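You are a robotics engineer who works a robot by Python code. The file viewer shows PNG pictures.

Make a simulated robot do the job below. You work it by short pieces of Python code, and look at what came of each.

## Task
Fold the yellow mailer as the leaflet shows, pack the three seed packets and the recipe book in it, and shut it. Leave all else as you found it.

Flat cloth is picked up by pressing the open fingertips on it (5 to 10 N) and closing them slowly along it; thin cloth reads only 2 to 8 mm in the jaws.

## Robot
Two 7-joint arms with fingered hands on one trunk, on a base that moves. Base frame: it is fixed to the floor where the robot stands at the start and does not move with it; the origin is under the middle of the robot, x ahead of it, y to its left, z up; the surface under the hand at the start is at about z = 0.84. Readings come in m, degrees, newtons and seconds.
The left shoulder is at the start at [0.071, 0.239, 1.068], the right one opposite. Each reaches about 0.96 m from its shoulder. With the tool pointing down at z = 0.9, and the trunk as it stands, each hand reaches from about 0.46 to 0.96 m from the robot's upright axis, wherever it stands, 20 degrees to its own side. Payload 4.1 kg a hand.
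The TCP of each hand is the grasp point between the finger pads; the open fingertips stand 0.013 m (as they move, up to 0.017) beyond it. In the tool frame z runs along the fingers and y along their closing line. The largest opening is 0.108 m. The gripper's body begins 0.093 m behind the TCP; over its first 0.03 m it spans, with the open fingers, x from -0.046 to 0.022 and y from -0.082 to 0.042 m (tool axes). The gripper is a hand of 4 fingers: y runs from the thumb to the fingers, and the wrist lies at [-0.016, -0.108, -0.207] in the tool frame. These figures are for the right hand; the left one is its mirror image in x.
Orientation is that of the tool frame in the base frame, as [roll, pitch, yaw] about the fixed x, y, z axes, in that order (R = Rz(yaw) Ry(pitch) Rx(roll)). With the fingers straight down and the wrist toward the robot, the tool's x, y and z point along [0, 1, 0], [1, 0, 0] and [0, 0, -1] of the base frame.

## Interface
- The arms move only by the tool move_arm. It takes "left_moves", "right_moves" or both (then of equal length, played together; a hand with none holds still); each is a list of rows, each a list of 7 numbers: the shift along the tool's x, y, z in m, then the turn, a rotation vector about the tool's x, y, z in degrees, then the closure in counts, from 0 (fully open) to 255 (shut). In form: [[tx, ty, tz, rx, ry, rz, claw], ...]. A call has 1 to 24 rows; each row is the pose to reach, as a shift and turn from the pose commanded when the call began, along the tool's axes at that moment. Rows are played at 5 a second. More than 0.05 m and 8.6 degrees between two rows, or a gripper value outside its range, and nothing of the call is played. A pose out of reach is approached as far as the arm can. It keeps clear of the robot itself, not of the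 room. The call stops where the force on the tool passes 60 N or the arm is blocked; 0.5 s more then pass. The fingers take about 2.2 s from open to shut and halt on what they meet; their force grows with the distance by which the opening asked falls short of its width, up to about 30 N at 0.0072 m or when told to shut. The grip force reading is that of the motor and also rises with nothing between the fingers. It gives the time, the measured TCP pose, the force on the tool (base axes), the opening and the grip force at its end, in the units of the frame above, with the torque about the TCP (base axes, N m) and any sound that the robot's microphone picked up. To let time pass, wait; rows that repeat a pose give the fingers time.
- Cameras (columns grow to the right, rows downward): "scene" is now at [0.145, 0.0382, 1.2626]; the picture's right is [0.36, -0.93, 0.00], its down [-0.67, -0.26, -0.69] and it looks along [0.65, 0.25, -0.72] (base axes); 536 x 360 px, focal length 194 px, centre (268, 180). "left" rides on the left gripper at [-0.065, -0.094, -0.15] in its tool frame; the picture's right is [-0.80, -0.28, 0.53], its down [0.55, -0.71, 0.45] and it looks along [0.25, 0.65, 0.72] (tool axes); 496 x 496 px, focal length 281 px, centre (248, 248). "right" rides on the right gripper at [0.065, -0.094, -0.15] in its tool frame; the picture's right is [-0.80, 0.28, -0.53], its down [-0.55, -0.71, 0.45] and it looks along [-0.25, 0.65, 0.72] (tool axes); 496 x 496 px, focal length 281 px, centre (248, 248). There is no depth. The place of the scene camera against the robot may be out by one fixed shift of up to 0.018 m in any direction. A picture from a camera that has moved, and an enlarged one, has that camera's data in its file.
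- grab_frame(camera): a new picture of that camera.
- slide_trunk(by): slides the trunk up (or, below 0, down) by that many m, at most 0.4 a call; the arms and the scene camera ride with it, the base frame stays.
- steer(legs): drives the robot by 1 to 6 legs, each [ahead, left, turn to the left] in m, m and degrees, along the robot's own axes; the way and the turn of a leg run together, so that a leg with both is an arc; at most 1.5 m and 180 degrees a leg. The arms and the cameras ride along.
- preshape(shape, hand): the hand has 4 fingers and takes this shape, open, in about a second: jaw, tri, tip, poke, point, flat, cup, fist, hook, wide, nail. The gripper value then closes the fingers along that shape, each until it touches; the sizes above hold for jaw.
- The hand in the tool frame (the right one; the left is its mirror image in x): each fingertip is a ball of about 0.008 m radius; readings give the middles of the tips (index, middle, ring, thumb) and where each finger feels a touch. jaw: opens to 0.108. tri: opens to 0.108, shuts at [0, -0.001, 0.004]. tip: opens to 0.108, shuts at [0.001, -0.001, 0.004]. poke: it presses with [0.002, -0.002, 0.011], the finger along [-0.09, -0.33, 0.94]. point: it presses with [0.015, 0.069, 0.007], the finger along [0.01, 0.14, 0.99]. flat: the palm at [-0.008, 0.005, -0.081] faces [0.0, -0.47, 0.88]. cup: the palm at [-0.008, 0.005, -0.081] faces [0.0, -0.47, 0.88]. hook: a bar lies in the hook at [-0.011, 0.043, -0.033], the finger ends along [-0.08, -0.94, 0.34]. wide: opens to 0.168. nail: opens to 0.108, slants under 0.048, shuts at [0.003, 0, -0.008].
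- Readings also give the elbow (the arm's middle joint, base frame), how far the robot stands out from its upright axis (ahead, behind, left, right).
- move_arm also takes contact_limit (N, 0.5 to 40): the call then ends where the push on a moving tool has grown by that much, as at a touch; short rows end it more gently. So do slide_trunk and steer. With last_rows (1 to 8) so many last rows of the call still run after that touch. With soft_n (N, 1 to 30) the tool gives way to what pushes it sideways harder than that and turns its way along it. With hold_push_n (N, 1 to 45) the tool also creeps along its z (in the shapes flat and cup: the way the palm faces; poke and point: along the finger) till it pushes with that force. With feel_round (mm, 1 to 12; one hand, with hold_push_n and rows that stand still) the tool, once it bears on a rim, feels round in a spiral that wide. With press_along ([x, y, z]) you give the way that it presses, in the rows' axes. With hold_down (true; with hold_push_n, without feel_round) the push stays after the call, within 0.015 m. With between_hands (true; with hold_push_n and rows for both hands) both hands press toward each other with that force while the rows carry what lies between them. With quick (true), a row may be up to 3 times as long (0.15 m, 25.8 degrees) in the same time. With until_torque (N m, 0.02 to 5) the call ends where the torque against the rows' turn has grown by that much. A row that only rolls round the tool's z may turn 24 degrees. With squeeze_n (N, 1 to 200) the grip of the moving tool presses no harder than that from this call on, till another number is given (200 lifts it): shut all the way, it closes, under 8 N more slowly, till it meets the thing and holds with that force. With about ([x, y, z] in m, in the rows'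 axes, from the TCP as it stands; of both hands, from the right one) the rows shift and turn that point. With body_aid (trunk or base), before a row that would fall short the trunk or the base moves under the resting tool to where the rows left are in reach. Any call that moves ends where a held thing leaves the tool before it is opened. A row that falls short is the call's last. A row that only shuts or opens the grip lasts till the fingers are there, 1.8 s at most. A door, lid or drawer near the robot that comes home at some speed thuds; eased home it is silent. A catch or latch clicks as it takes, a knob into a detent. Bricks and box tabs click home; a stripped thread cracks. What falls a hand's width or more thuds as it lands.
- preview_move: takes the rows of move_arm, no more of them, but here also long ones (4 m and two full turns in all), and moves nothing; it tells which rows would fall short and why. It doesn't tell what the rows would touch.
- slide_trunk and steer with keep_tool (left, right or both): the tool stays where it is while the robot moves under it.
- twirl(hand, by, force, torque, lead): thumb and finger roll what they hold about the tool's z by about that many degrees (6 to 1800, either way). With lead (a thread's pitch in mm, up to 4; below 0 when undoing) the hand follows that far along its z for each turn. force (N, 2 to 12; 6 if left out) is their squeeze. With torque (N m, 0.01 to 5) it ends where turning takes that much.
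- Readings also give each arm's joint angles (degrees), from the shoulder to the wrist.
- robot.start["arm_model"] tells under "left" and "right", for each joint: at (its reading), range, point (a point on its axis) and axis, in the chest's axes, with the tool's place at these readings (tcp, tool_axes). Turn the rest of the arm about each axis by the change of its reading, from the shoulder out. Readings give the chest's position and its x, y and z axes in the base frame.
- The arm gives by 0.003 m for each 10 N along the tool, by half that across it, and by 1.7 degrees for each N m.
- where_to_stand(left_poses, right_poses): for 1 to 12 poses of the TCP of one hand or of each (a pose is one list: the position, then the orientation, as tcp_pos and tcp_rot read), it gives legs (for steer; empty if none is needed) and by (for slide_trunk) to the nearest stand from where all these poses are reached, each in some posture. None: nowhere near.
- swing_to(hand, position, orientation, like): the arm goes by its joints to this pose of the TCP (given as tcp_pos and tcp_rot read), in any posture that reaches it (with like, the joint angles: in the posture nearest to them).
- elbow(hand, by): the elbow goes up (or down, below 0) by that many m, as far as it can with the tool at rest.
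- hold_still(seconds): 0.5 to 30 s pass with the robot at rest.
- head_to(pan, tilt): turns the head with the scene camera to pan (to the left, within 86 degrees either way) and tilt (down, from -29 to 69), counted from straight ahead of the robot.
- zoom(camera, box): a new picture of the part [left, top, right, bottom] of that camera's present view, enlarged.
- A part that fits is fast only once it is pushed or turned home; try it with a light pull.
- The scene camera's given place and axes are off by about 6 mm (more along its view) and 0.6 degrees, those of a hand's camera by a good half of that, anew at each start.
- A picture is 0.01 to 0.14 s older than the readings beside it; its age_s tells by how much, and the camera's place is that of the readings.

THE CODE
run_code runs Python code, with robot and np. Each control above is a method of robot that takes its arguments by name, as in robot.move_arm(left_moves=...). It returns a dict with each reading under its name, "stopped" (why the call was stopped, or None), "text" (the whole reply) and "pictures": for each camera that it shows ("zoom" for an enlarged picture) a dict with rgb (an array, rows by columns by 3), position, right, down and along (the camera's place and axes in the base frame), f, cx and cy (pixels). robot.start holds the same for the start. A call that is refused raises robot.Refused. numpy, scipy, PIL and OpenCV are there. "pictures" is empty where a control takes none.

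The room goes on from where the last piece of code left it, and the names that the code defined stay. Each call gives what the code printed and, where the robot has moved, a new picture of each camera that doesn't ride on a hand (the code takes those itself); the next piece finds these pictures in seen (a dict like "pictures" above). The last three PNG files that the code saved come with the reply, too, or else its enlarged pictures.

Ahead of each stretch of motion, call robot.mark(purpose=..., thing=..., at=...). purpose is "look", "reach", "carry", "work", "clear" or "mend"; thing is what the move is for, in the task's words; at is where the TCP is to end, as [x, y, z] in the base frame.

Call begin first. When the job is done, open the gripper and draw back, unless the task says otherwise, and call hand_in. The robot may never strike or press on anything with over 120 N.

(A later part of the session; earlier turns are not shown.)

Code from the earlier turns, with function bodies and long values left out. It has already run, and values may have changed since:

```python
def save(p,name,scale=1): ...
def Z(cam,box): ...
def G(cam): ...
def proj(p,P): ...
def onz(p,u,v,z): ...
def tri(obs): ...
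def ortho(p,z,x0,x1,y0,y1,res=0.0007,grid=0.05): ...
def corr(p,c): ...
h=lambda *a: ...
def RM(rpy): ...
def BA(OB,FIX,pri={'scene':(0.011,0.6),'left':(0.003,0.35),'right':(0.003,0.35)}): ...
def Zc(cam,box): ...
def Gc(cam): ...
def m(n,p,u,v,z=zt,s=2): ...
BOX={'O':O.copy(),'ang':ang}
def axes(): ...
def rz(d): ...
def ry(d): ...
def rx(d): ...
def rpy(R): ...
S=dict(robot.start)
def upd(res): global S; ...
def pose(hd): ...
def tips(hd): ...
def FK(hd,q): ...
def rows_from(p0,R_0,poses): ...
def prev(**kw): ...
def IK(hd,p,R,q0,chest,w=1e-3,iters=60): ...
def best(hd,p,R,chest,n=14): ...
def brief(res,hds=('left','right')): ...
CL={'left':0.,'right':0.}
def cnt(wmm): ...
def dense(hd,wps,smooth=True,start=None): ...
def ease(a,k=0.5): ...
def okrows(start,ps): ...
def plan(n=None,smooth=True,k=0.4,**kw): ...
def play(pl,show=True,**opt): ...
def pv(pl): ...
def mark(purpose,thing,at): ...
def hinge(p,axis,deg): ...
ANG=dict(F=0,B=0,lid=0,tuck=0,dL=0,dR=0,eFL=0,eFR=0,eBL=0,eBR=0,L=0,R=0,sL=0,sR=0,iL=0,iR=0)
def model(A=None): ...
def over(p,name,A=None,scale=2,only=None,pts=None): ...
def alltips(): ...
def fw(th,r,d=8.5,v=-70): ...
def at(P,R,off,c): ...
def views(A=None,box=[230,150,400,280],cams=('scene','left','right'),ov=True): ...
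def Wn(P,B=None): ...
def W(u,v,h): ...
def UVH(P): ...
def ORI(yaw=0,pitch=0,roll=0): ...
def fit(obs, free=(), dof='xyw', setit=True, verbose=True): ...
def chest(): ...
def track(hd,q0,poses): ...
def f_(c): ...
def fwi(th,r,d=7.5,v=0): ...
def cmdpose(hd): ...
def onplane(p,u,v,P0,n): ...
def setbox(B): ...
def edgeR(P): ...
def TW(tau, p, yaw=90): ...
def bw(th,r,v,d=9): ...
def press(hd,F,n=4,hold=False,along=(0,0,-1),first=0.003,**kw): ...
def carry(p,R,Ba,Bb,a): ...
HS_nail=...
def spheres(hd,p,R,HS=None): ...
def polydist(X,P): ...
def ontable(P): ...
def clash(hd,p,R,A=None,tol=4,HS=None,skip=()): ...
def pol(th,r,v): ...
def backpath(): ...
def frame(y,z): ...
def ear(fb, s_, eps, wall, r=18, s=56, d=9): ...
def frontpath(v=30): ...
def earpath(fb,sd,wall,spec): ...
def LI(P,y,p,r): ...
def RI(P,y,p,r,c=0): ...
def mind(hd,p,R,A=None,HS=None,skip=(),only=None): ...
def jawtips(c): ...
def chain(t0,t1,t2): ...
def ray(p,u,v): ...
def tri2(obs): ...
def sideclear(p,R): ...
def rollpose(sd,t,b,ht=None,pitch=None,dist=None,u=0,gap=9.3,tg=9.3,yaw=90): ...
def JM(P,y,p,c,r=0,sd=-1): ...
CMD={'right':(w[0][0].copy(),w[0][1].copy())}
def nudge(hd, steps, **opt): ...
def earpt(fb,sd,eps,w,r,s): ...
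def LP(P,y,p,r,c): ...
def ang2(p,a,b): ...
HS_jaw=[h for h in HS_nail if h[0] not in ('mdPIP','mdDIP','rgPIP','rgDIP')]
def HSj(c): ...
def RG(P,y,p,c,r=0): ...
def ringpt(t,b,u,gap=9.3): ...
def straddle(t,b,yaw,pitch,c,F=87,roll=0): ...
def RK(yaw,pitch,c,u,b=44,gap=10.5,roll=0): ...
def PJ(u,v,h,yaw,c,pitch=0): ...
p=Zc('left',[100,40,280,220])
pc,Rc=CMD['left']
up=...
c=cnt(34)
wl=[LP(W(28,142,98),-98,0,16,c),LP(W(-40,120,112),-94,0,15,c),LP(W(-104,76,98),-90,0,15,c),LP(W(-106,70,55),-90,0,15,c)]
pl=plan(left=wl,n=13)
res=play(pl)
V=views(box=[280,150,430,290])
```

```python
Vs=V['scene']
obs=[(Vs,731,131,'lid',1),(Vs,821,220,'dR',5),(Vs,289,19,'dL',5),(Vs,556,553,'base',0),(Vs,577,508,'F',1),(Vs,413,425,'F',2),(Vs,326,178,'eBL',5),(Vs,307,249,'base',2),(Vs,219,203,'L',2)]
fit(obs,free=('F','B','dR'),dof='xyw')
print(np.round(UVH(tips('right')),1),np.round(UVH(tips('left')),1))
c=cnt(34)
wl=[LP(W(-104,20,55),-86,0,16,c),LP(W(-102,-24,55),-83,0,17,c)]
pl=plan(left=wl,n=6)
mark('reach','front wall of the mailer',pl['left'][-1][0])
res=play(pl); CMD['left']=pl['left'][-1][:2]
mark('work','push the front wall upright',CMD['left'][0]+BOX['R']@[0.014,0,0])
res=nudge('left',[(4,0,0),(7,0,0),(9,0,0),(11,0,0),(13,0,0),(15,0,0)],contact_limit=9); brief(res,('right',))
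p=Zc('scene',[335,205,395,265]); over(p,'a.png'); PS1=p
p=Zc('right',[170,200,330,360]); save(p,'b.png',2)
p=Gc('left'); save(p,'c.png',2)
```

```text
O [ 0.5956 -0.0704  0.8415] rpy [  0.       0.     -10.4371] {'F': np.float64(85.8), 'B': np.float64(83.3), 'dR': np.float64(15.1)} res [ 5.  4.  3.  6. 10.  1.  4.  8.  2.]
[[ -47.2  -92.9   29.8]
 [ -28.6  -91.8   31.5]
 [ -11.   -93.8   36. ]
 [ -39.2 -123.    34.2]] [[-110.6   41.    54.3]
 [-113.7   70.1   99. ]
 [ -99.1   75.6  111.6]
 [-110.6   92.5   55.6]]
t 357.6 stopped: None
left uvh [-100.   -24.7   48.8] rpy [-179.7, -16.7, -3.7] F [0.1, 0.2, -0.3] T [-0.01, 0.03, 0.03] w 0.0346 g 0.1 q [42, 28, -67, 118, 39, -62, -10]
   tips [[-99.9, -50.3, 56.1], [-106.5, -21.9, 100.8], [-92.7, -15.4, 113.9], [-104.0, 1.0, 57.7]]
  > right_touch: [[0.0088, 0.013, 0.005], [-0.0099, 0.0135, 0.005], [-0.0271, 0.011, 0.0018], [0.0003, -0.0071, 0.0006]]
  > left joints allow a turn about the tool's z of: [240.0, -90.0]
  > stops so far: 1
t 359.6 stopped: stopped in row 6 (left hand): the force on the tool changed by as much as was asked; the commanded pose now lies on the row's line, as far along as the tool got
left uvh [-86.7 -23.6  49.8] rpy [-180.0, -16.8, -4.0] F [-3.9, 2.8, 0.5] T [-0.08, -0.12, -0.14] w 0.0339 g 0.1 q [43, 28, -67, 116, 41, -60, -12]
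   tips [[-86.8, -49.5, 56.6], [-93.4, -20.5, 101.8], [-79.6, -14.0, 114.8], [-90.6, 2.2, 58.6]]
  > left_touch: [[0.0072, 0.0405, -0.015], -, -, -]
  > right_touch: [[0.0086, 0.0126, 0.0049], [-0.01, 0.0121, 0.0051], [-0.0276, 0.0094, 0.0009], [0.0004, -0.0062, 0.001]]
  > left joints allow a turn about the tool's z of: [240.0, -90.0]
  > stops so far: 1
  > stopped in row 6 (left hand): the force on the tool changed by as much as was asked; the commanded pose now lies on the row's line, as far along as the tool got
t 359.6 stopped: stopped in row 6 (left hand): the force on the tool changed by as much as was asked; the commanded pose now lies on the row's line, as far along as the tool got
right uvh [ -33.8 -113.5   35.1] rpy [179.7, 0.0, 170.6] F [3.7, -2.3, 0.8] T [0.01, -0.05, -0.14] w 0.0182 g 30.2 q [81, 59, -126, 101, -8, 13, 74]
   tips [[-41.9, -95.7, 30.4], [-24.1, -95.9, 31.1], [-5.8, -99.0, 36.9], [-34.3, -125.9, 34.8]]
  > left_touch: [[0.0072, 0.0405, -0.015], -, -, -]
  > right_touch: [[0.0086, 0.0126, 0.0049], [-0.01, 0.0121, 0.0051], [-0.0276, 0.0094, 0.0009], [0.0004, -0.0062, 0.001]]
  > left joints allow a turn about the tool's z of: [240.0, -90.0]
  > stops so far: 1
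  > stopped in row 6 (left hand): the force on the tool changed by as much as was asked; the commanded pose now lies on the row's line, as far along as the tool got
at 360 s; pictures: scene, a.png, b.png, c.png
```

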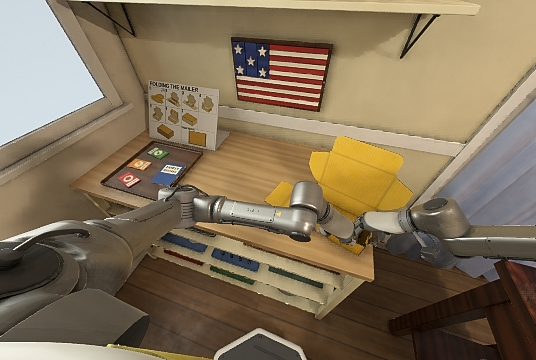

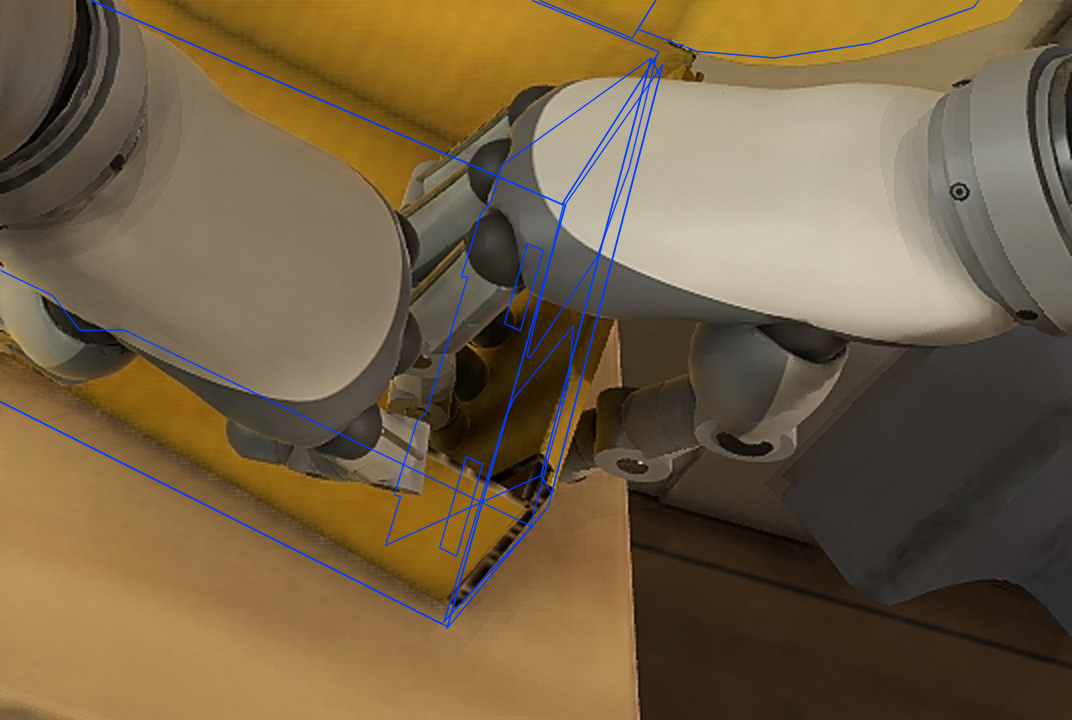

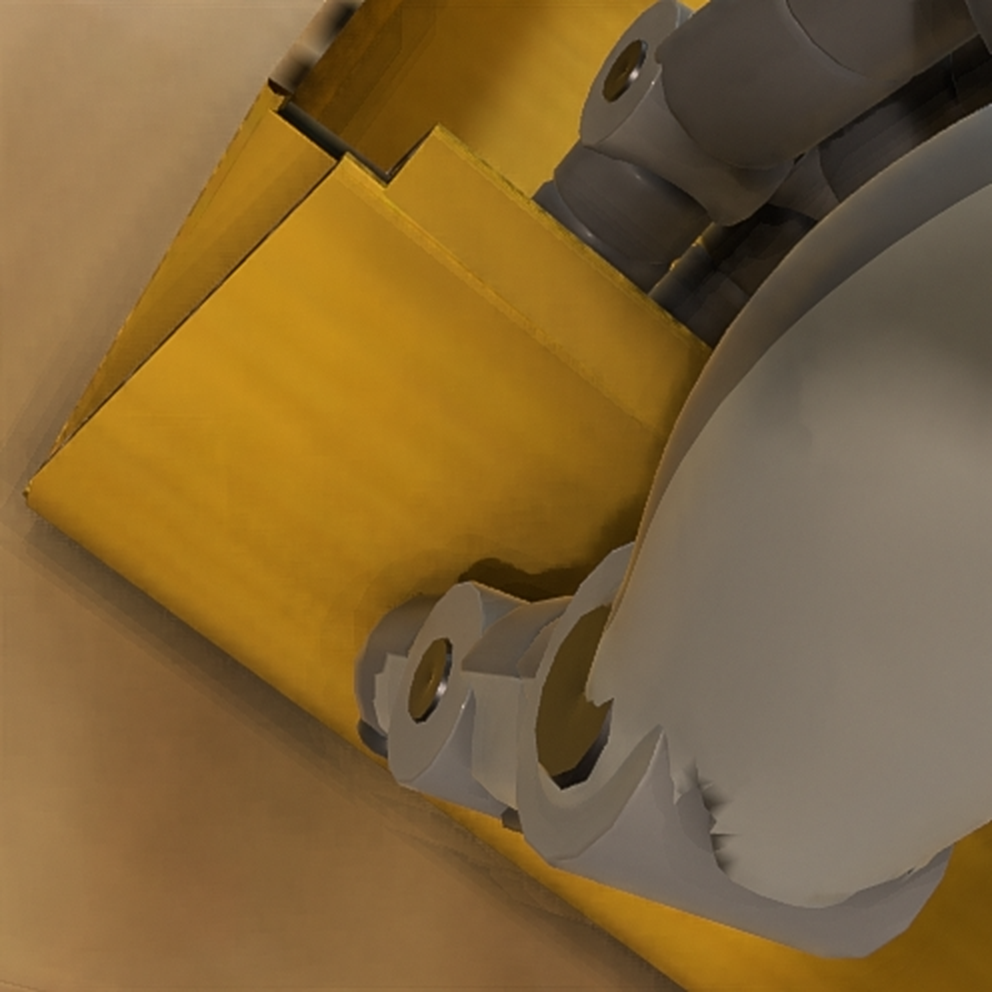

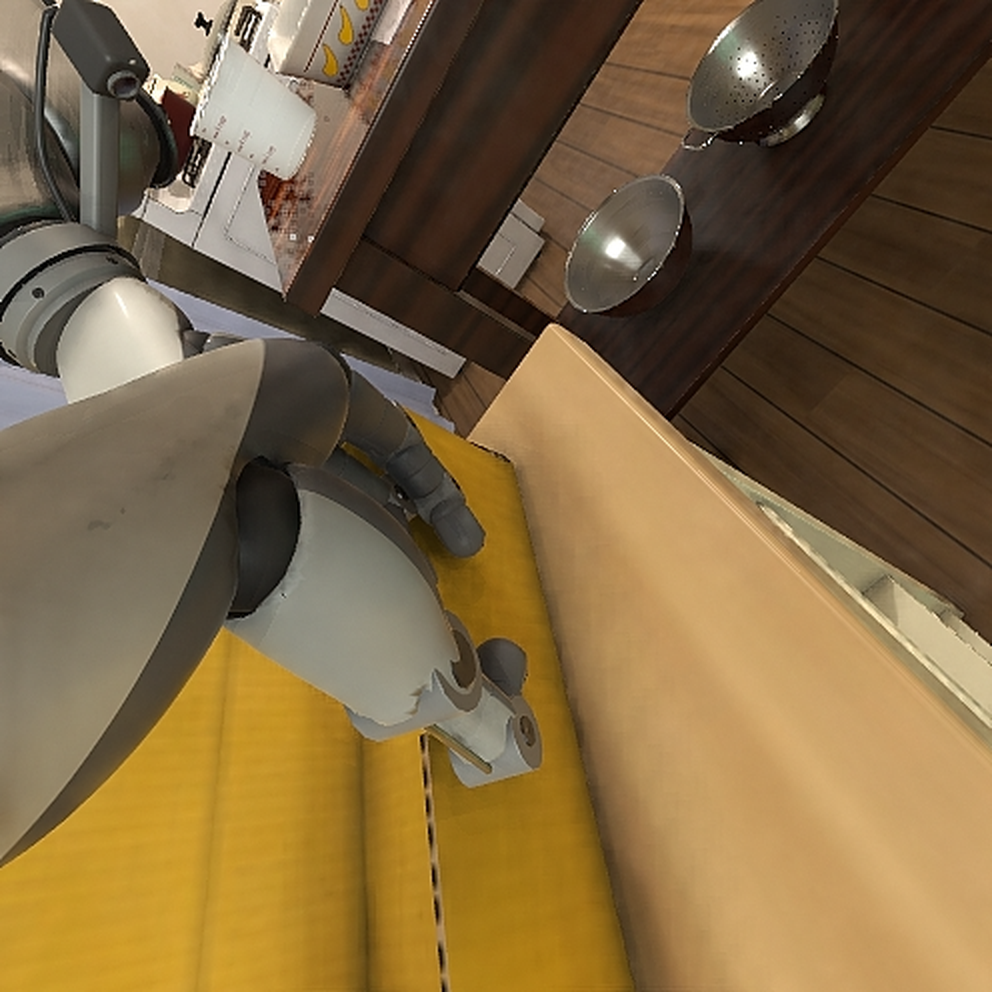

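```python
c=cnt(34)
def LW(P,y,p,c,r=0): return (P,ORI(y,p,r),c)
wl=[LP(W(-104,-22,58),-83,0,17,c),LP(W(-112,5,105),-70,3,12,c),LW(W(-85,70,118),-30,12,100,4),LW(W(-52,112,108),13,20,0)]
pl=plan(left=wl,n=16); pv(pl)
mark('reach','front wall and back left ear of the mailer',pl['left'][-1][0])
res=play(pl); CMD['left']=pl['left'][-1][:2]
res=upd(robot.preshape(shape='wide',hand='left')); CL['left']=0; brief(res); print(S['left_fingertips'])
V=views(box=[260,140,410,280])
```

```text
rows 16
every row is in reach
left fingertips at the last pose, as now bent (base frame): [[0.585, 0.05, 0.964], [0.542, 0.058, 0.995], [0.534, 0.076, 1.003], [0.537, 0.05, 0.948]]
t 363.5 stopped: None
left uvh [-53.4 111.4 108.2] rpy [159.7, 0.0, 93.1] F [-0.6, -0.1, 0.6] T [0.02, -0.01, 0.03] w 0.1023 g 0.1 q [18, 12, -49, 118, -27, -87, 55]
   tips [[1.8, 124.5, 124.6], [-76.4, 115.1, 155.3], [-87.8, 130.5, 161.4], [-110.1, 105.3, 85.2]]
  > right_touch: [[0.0096, 0.0127, 0.005], [-0.0104, 0.0117, 0.005], [-0.027, 0.0084, 0.0004], [-0.0003, -0.0065, 0.0004]]
  > left joints allow a turn about the tool's z of: [340.0, -40.0]
  > stops so far: 1
t 364.4 stopped: None
left uvh [-53.2 111.4 108.4] rpy [159.7, 0.0, 93.0] F [-0.2, 0.7, 0.7] T [-0.02, 0.0, 0.0] w 0.1555 g 0.0 q [18, 12, -49, 118, -27, -87, 55]
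   tips [[25.0, 121.7, 158.2], [17.8, 139.9, 152.9], [9.9, 156.0, 153.4], [-137.3, 101.3, 88.7]]
right uvh [ -35.3 -112.4   33.9] rpy [179.5, -0.2, 170.9] F [0.8, -1.2, -0.4] T [0.0, -0.03, -0.04] w 0.0183 g 30.2 q [81, 59, -126, 101, -9, 13, 74]
   tips [[-44.9, -94.7, 30.0], [-25.7, -94.7, 29.9], [-8.0, -97.1, 34.3], [-36.6, -124.1, 32.9]]
  > right_touch: [[0.009, 0.0133, 0.0051], [-0.0098, 0.0121, 0.0044], [-0.0269, 0.01, 0.0], [0.0003, -0.006, 0.0011]]
  > stops so far: 1
[[-0.0081, 0.0909, -0.0195], [0.0113, 0.0865, -0.0155], [0.0288, 0.0829, -0.0173], [0.0098, -0.0857, -0.0107]]
at 365 s; pictures: scene, a.png, b.png, c.png
```

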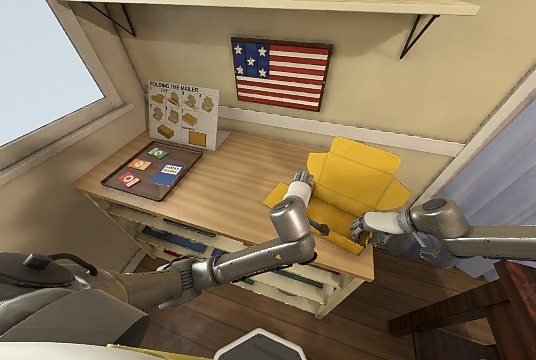

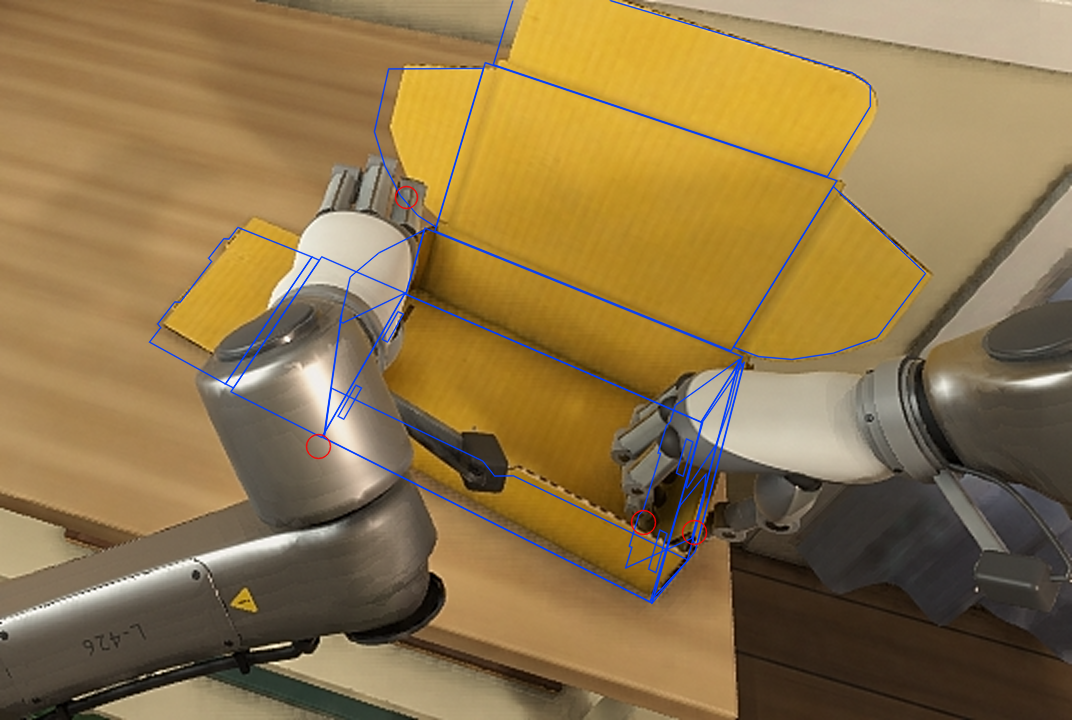

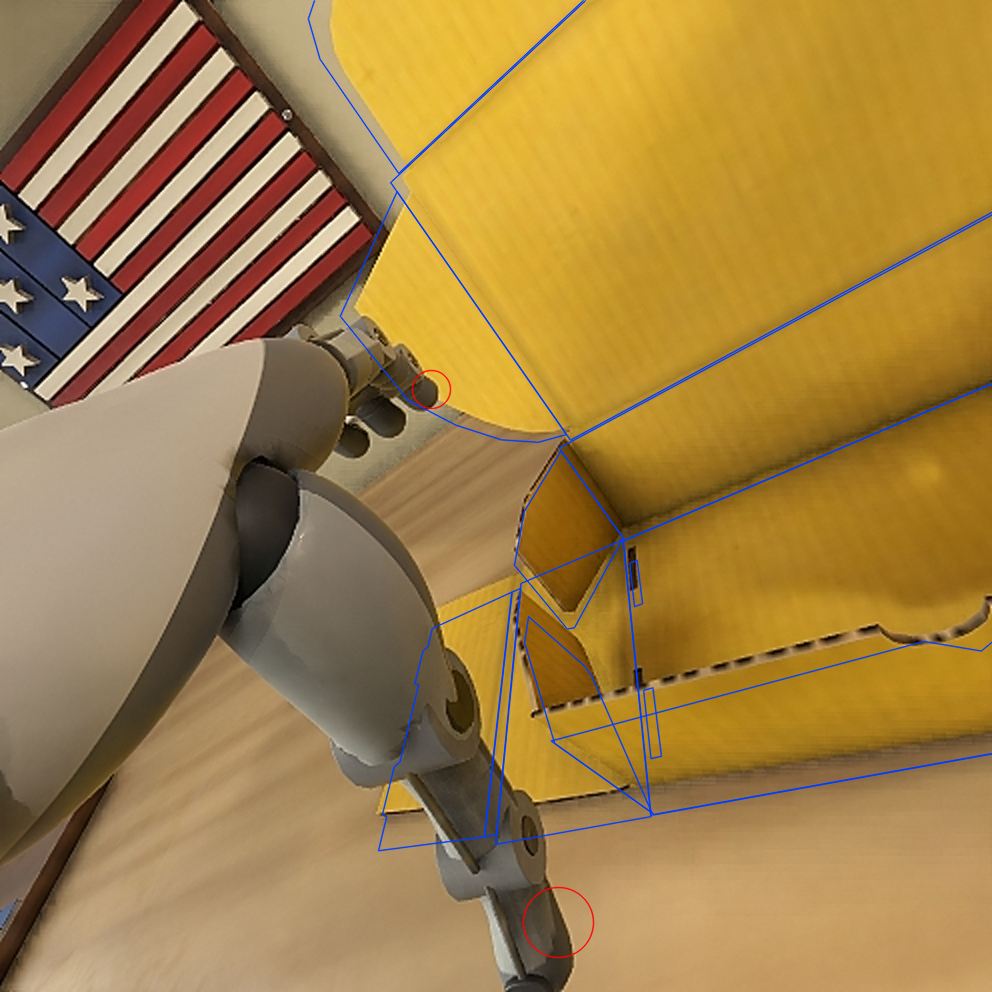

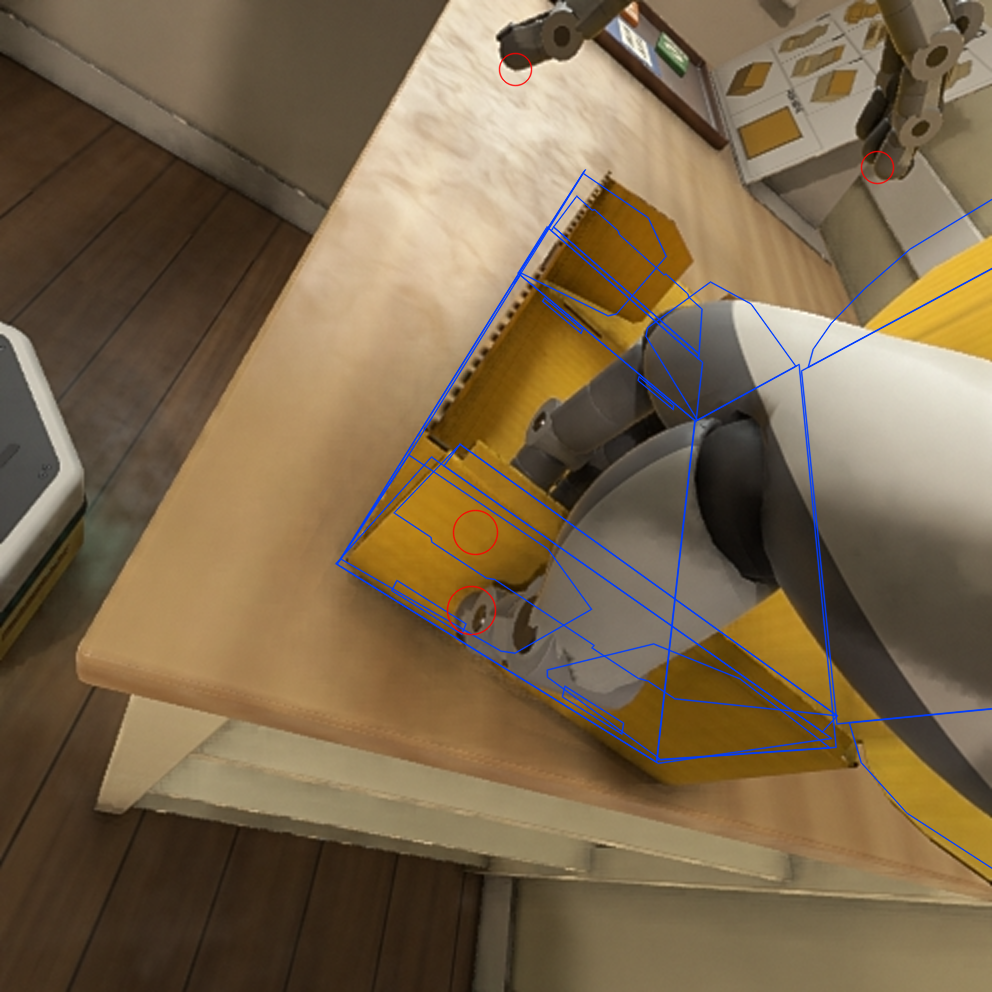

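```python
print(BOX, ANG)
V=views(ANG,[260,140,410,280])
```

```text
{'O': array([ 0.5956, -0.0704,  0.8415]), 'ang': np.float64(-0.18216228526629974), 'R': array([[ 0.9835,  0.1812,  0.    ],
       [-0.1812,  0.9835,  0.    ],
       [ 0.    ,  0.    ,  1.    ]])} {'F': np.float64(85.79432280582185), 'B': np.float64(83.28036159442995), 'lid': 0, 'tuck': 0, 'dL': 0, 'dR': np.float64(15.138833722437692), 'eFL': np.float64(71.28428333076664), 'eFR': 90, 'eBL': 64, 'eBR': 90, 'L': 0, 'R': 90, 'sL': 0, 'sR': 40, 'iL': 0, 'iR': 125}
at 365 s; pictures: a.png, b.png, c.png
```

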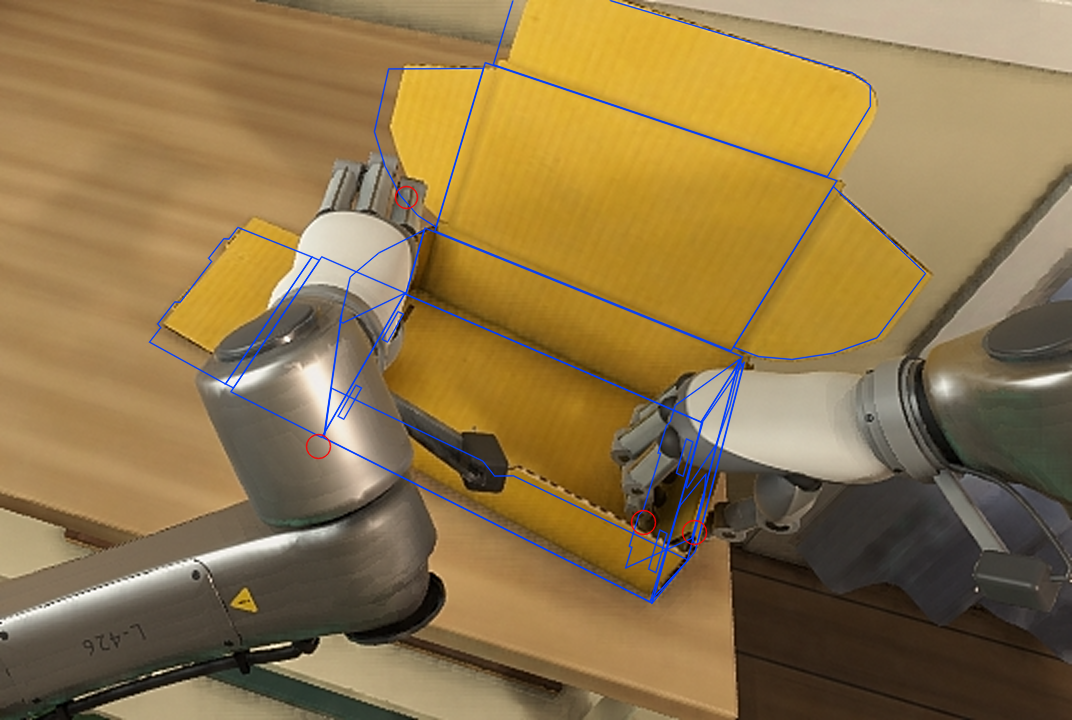

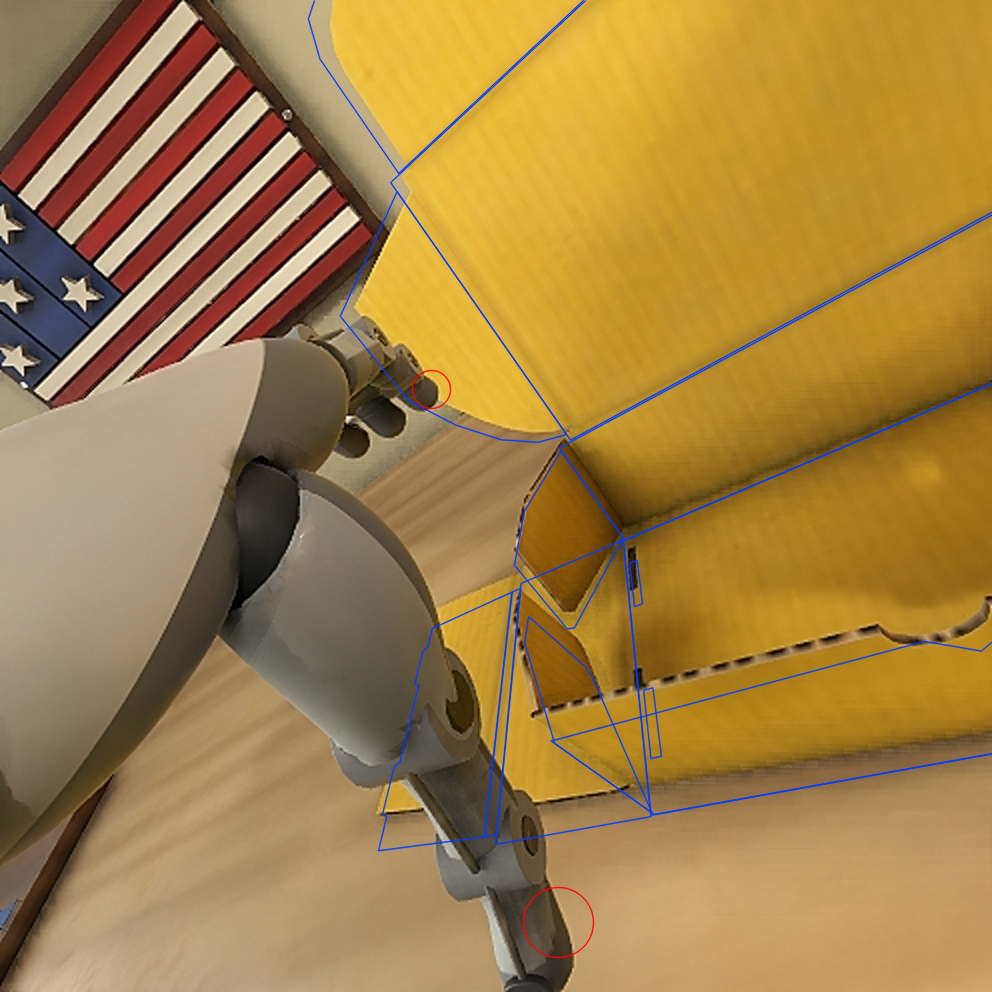

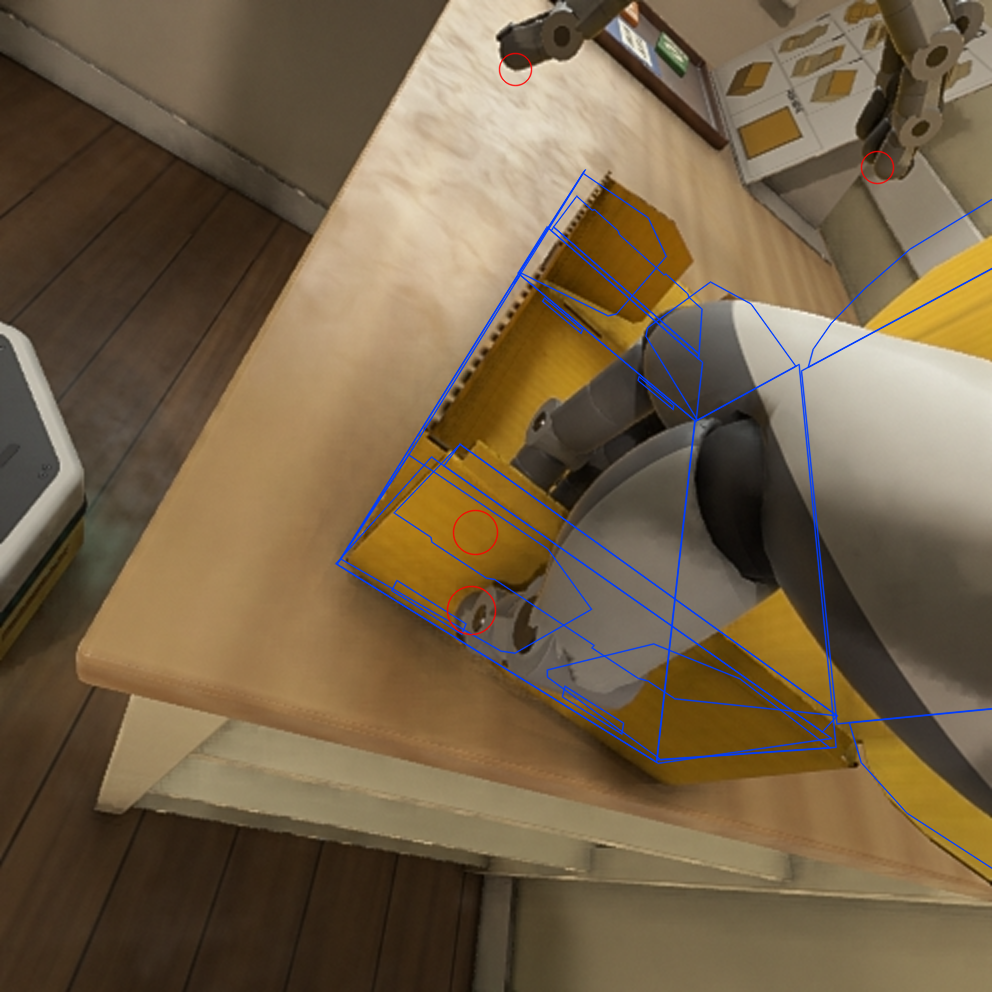

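```python
s=V['scene']; l=V['left']
obs=[(s,252,217,'iL',10),(s,164,326,'iL',1),(s,404,66,'dL',5),(s,845,187,'lid',1),(s,931,273,'dR',5),(s,652,600,'base',0),(s,521,466,'F',2),(l,535,714,'F',5),(l,630,788,'base',3)]
fit(obs,free=('F','B'),dof='xyw')
for n,k in zip('abc',('scene','left','right')): over(V[k],n+'.png',ANG,pts=alltips())
brief(S)
```

```text
O [ 0.6014 -0.0713  0.8415] rpy [  0.       0.     -12.9769] {'F': np.float64(85.6), 'B': np.float64(83.5)} res [ 1.  6.  5.  4.  6.  6. 11.  8. 10.]
t 364.4 stopped: None
left uvh [-64.  108.5 108.4] rpy [159.7, 0.0, 93.0] F [-0.2, 0.7, 0.7] T [-0.02, 0.0, 0.0] w 0.1555 g 0.0 q [18, 12, -49, 118, -27, -87, 55]
   tips [[13.7, 122.3, 158.2], [5.7, 140.2, 152.9], [-2.9, 155.9, 153.4], [-147.5, 94.8, 88.7]]
right uvh [ -36.1 -114.2   33.9] rpy [179.5, -0.2, 170.9] F [0.8, -1.2, -0.4] T [0.0, -0.03, -0.04] w 0.0183 g 30.2 q [81, 59, -126, 101, -9, 13, 74]
   tips [[-46.5, -97.0, 30.0], [-27.4, -96.2, 29.9], [-9.6, -97.7, 34.3], [-37.0, -126.0, 32.9]]
  > right_touch: [[0.009, 0.0133, 0.0051], [-0.0098, 0.0121, 0.0044], [-0.0269, 0.01, 0.0], [0.0003, -0.006, 0.0011]]
  > stops so far: 1
at 365 s; pictures: a.png, b.png, c.png
```

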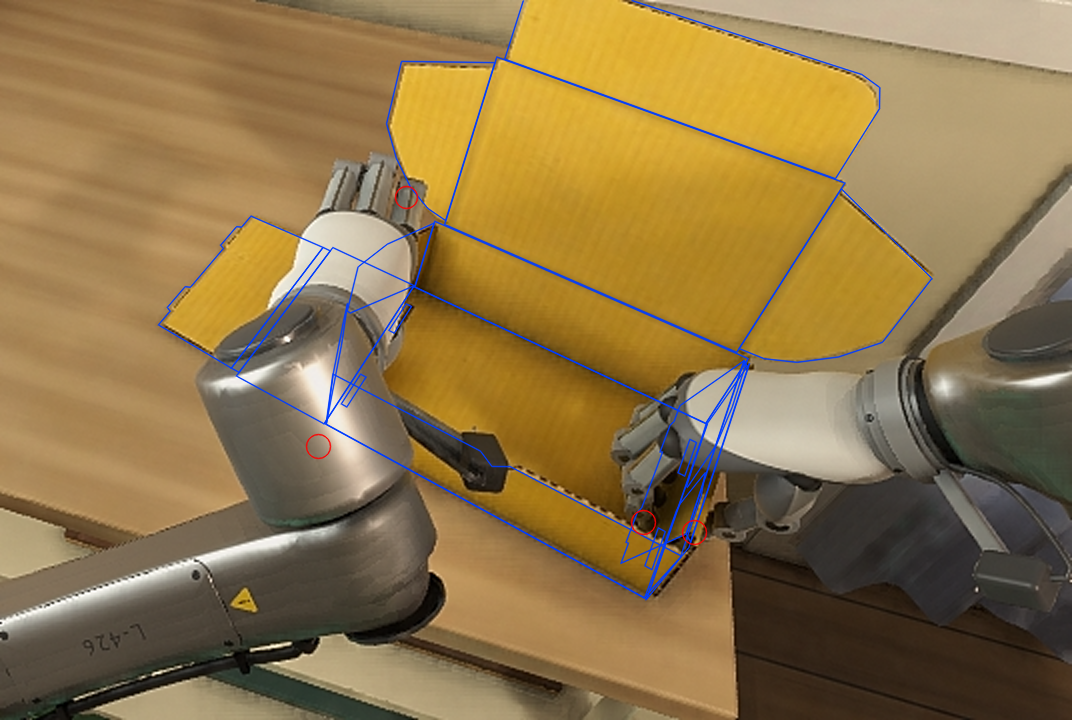

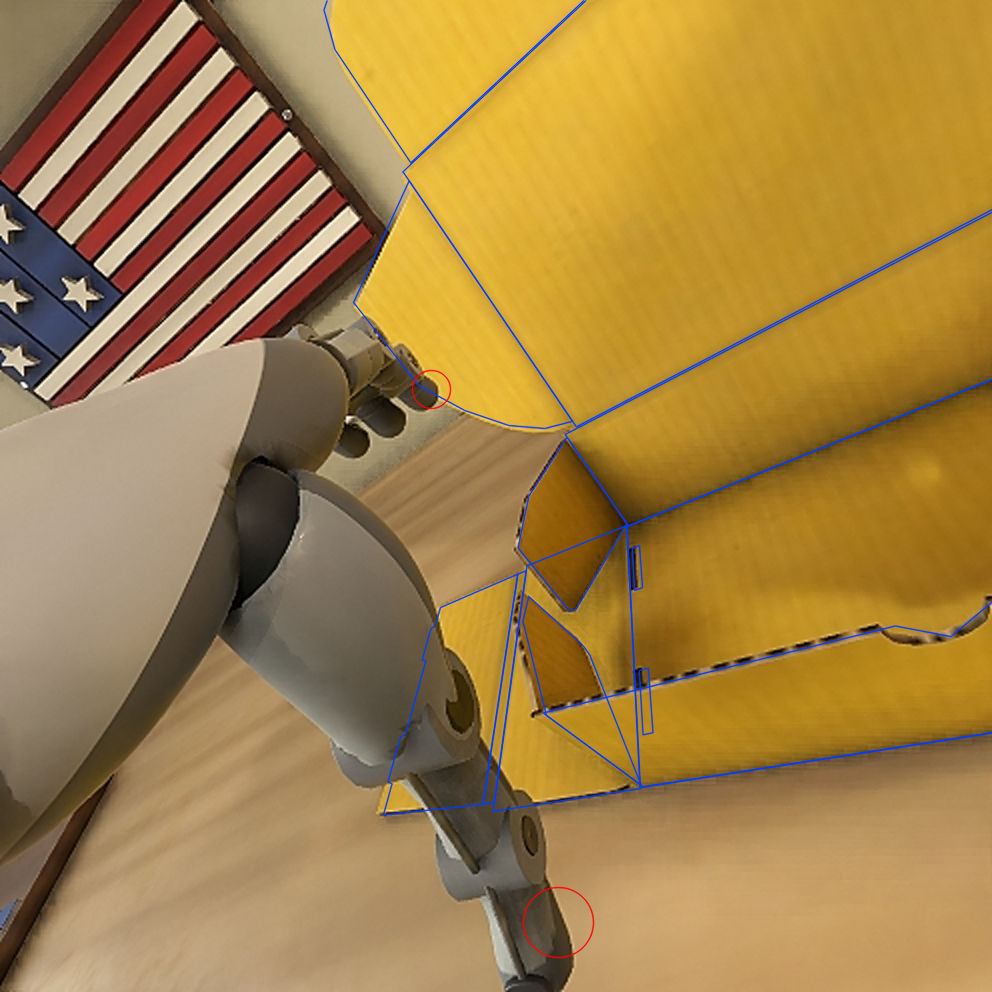

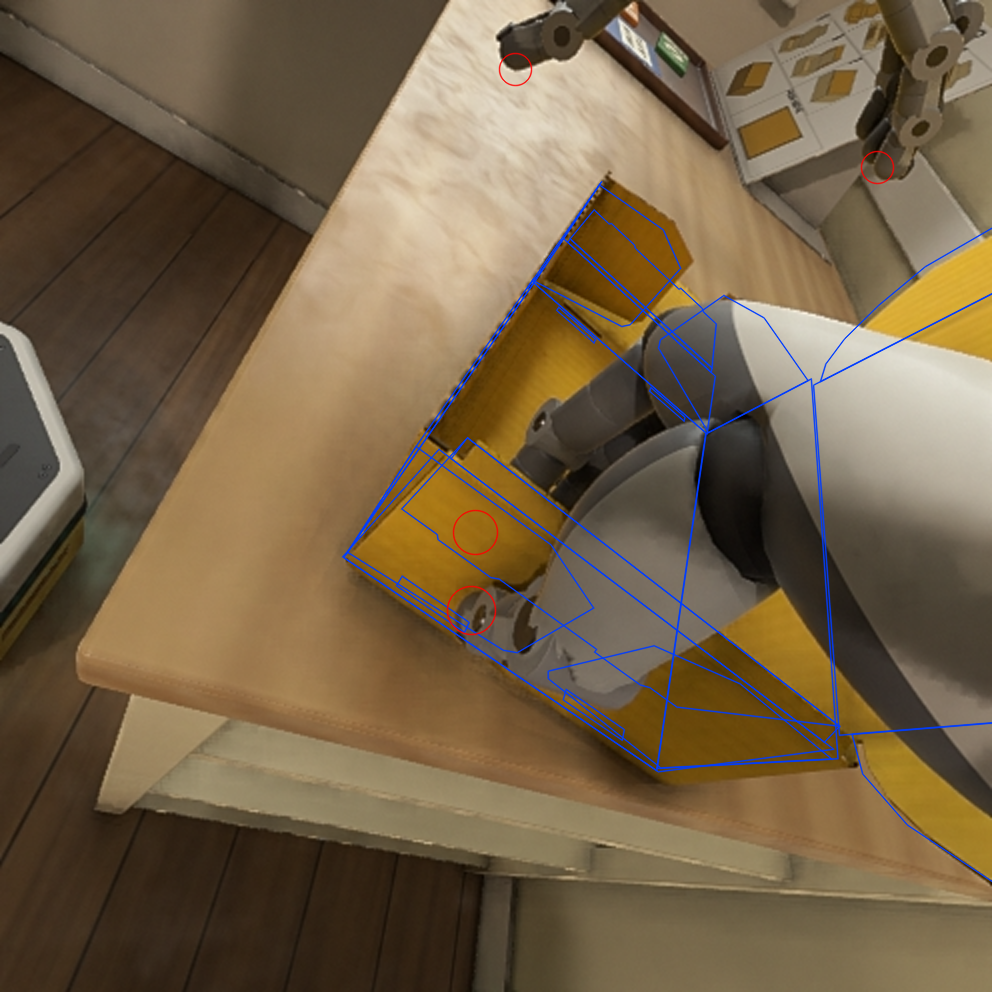

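```python
R=ORI(14,22,0)
tgt=at(W(-101,99,56),R,np.array([8,-68,-3])/1000,68)
print(np.round(UVH(tgt[0])))
mark('reach','front wall and back-left ear of the mailer',tgt[0])
pl=plan(left=[tgt]); pv(pl)
r=play(pl,contact_limit=6) if False else play(pl)
CMD['left']=tgt[:2]
print(S['left_fingertips'])
V=views(ANG,[260,140,410,280])
```

```text
[-37. 107.  79.]
rows 1
every row is in reach
left fingertips at the last pose, as now bent (base frame): [[0.667, 0.036, 0.971], [0.668, 0.054, 0.971], [0.665, 0.072, 0.974], [0.5, 0.051, 0.9]]
t 365.3 stopped: None
left uvh [-35.8 108.7  77.9] rpy [158.3, -0.2, 91.0] F [0.9, -0.3, -0.6] T [0.03, 0.02, 0.02] w 0.1435 g 0.1 q [18, 13, -49, 111, -27, -79, 57]
   tips [[34.8, 117.6, 112.9], [30.0, 135.1, 112.6], [25.2, 152.2, 116.4], [-112.1, 100.1, 55.8]]
  > right_touch: [[0.009, 0.0129, 0.0053], [-0.0093, 0.0121, 0.0042], [-0.027, 0.0098, 0.0], [-0.0004, -0.0056, 0.0006]]
  > left joints allow a turn about the tool's z of: [330.0, -40.0]
  > stops so far: 1
[[-0.0083, 0.0786, -0.0064], [0.0098, 0.0781, -0.0062], [0.0276, 0.079, -0.0099], [0.01, -0.0789, -0.0076]]
at 366 s; pictures: scene, a.png, b.png, c.png
```

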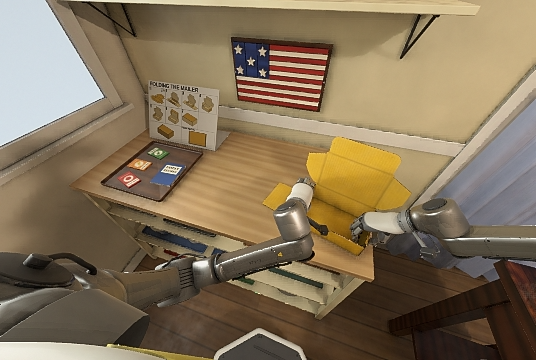

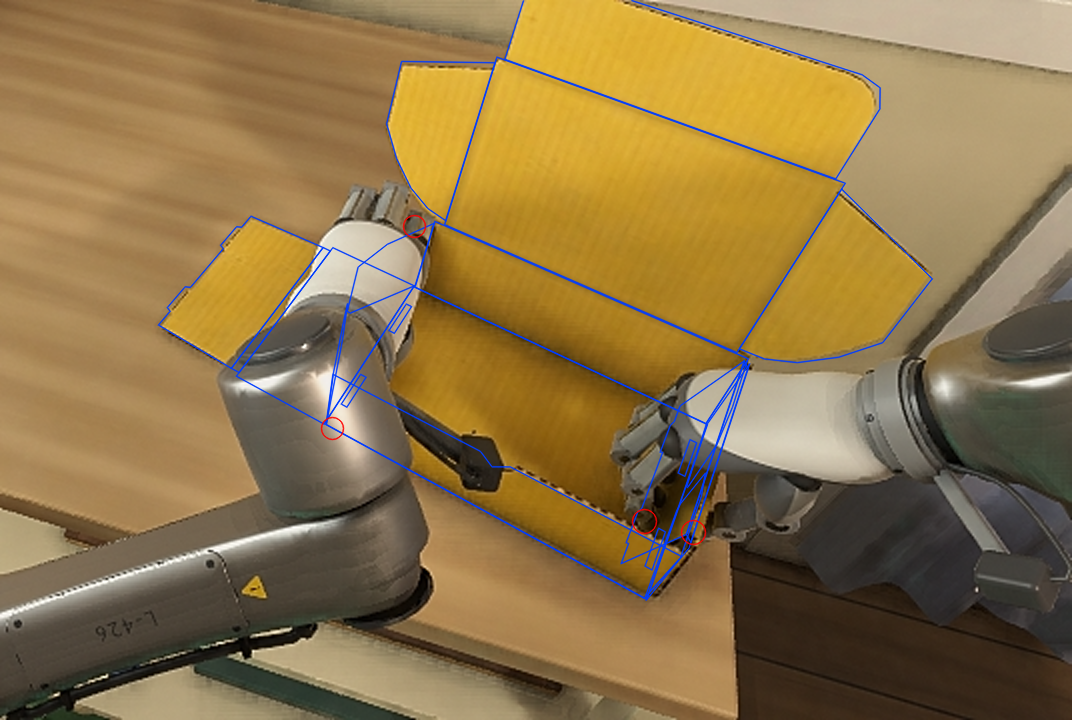

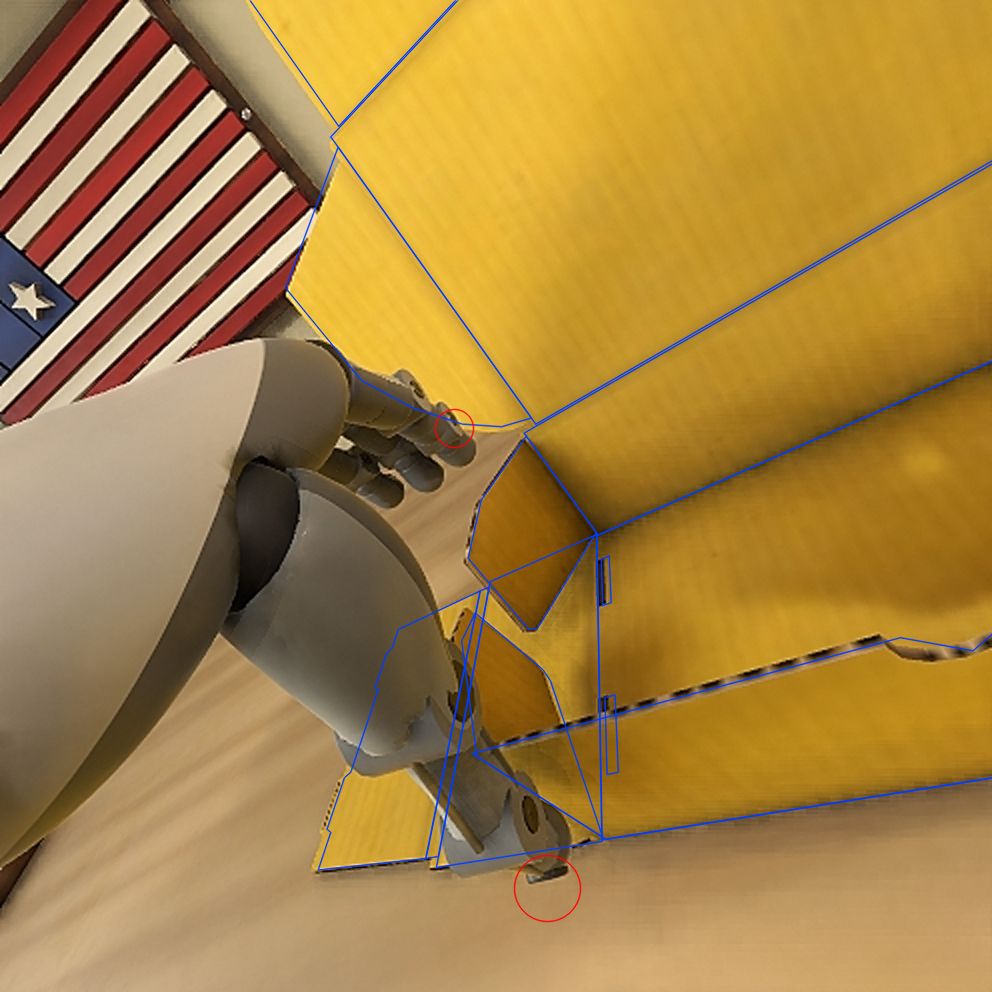

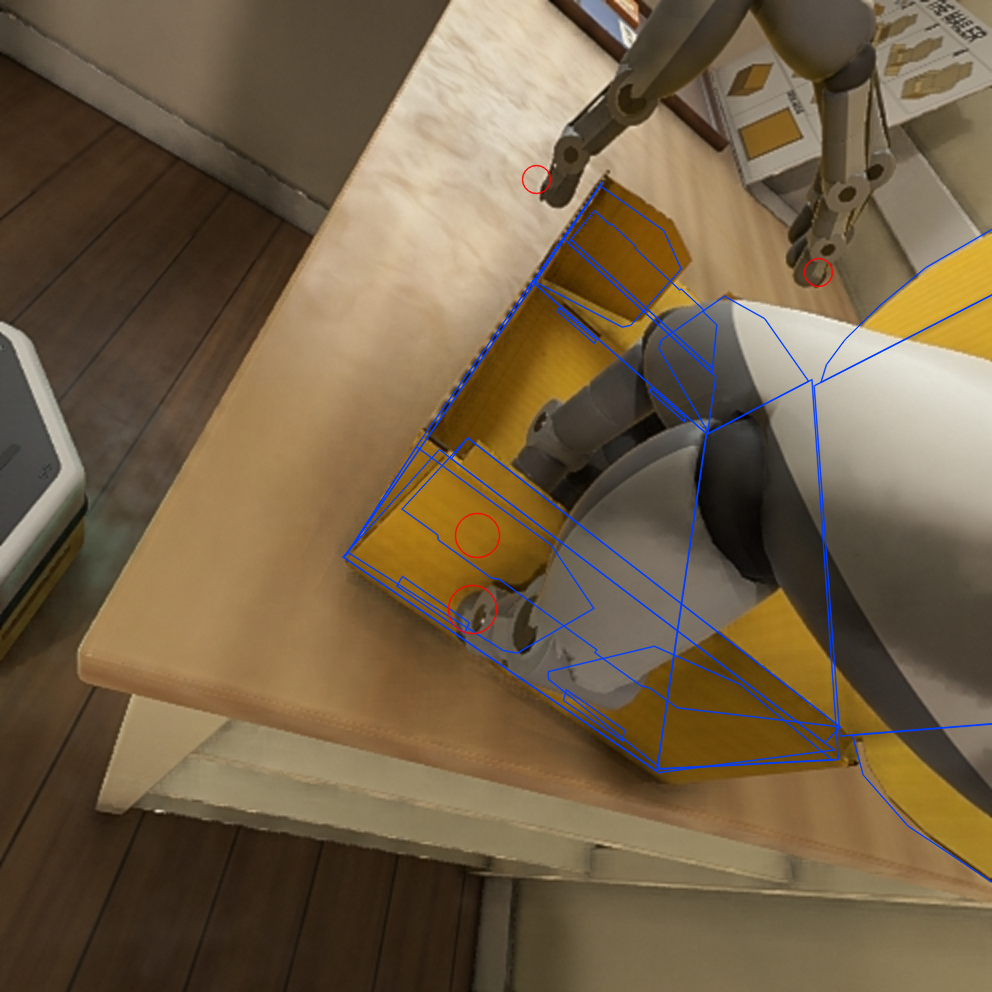

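```python
r=upd(robot.hold_still(seconds=0.5)); brief(r); print(S['left_fingertips'])
for s_ in (20,30,40,46,55,65,72):
    print(s_, np.round(UVH(earpt(1,1,64,83.5,70,s_)),1), np.round(UVH(earpt(1,1,64,90,70,s_)),1))
print(HS_jaw)
```

```text
t 366.3 stopped: None
left uvh [-36.6 107.3  78.6] rpy [158.1, -0.2, 91.0] F [-0.1, -0.4, 0.2] T [0.03, -0.02, 0.0] w 0.1245 g 0.0 q [18, 13, -49, 111, -27, -79, 58]
   tips [[25.6, 113.0, 103.5], [22.0, 132.8, 104.4], [18.8, 149.0, 109.0], [-100.3, 98.8, 55.7]]
right uvh [ -36.1 -114.2   33.9] rpy [179.5, -0.2, 170.9] F [0.5, 0.2, -0.5] T [0.02, -0.04, -0.05] w 0.0181 g 30.1 q [81, 59, -126, 101, -9, 13, 74]
   tips [[-46.6, -96.7, 30.2], [-28.1, -97.5, 30.1], [-10.8, -97.7, 34.4], [-37.3, -125.6, 33.1]]
  > left_mean force: [-0.23, 0.26, -0.02]
  > right_mean force: [-0.47, -0.24, -0.02]
  > right_touch: [[0.0083, 0.0135, 0.0049], [-0.0094, 0.0121, 0.0057], [-0.0264, 0.0102, 0.0003], [0.0003, -0.006, 0.0002]]
  > stops so far: 1
[[-0.0094, 0.0666, -0.0001], [0.0106, 0.0681, -0.0004], [0.0272, 0.0705, -0.0043], [0.007, -0.0678, -0.0026]]
20 [ 68.1 125.3  70.6] [ 60.  125.3  69. ]
30 [ 59.1 129.7  71.6] [ 51.  129.7  69. ]
40 [ 50.2 134.   72.6] [ 42. 134.  69.]
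46 [ 44.8 136.7  73.2] [ 36.7 136.7  69. ]
55 [ 36.8 140.6  74.1] [ 28.6 140.6  69. ]
65 [ 27.9 145.   75.2] [ 19.6 145.   69. ]
72 [ 21.6 148.1  75.9] [ 13.3 148.1  69. ]
[('thtip', (-7, -61, 2), 7.5), ('thIP', (-7, -56, -22), 11), ('thMCP', (-5, -49, -56), 14), ('thbase', (0, -42, -78), 20), ('thCMC', (0, -35, -100), 18), ('ixtip', (2, 61, 3), 7), ('ixDIP', (2, 55, -16), 9.5), ('ixPIP', (3, 46, -41), 10), ('ixMCP', (4, 27, -86), 11), ('mdMCP', (-14, 27, -88), 11), ('rgMCP', (-33, 22, -92), 11), ('palm1', (0, 5, -110), 22), ('palm2', (-28, 5, -110), 22), ('palm3', (0, -25, -130), 24), ('palm4', (-26, -25, -130), 24), ('flange', (-16, -62, -148), 38), ('wrist', (-16, -108, -207), 55), ('cam', (65, -94, -150), 28)]
at 366 s; pictures: scene
```

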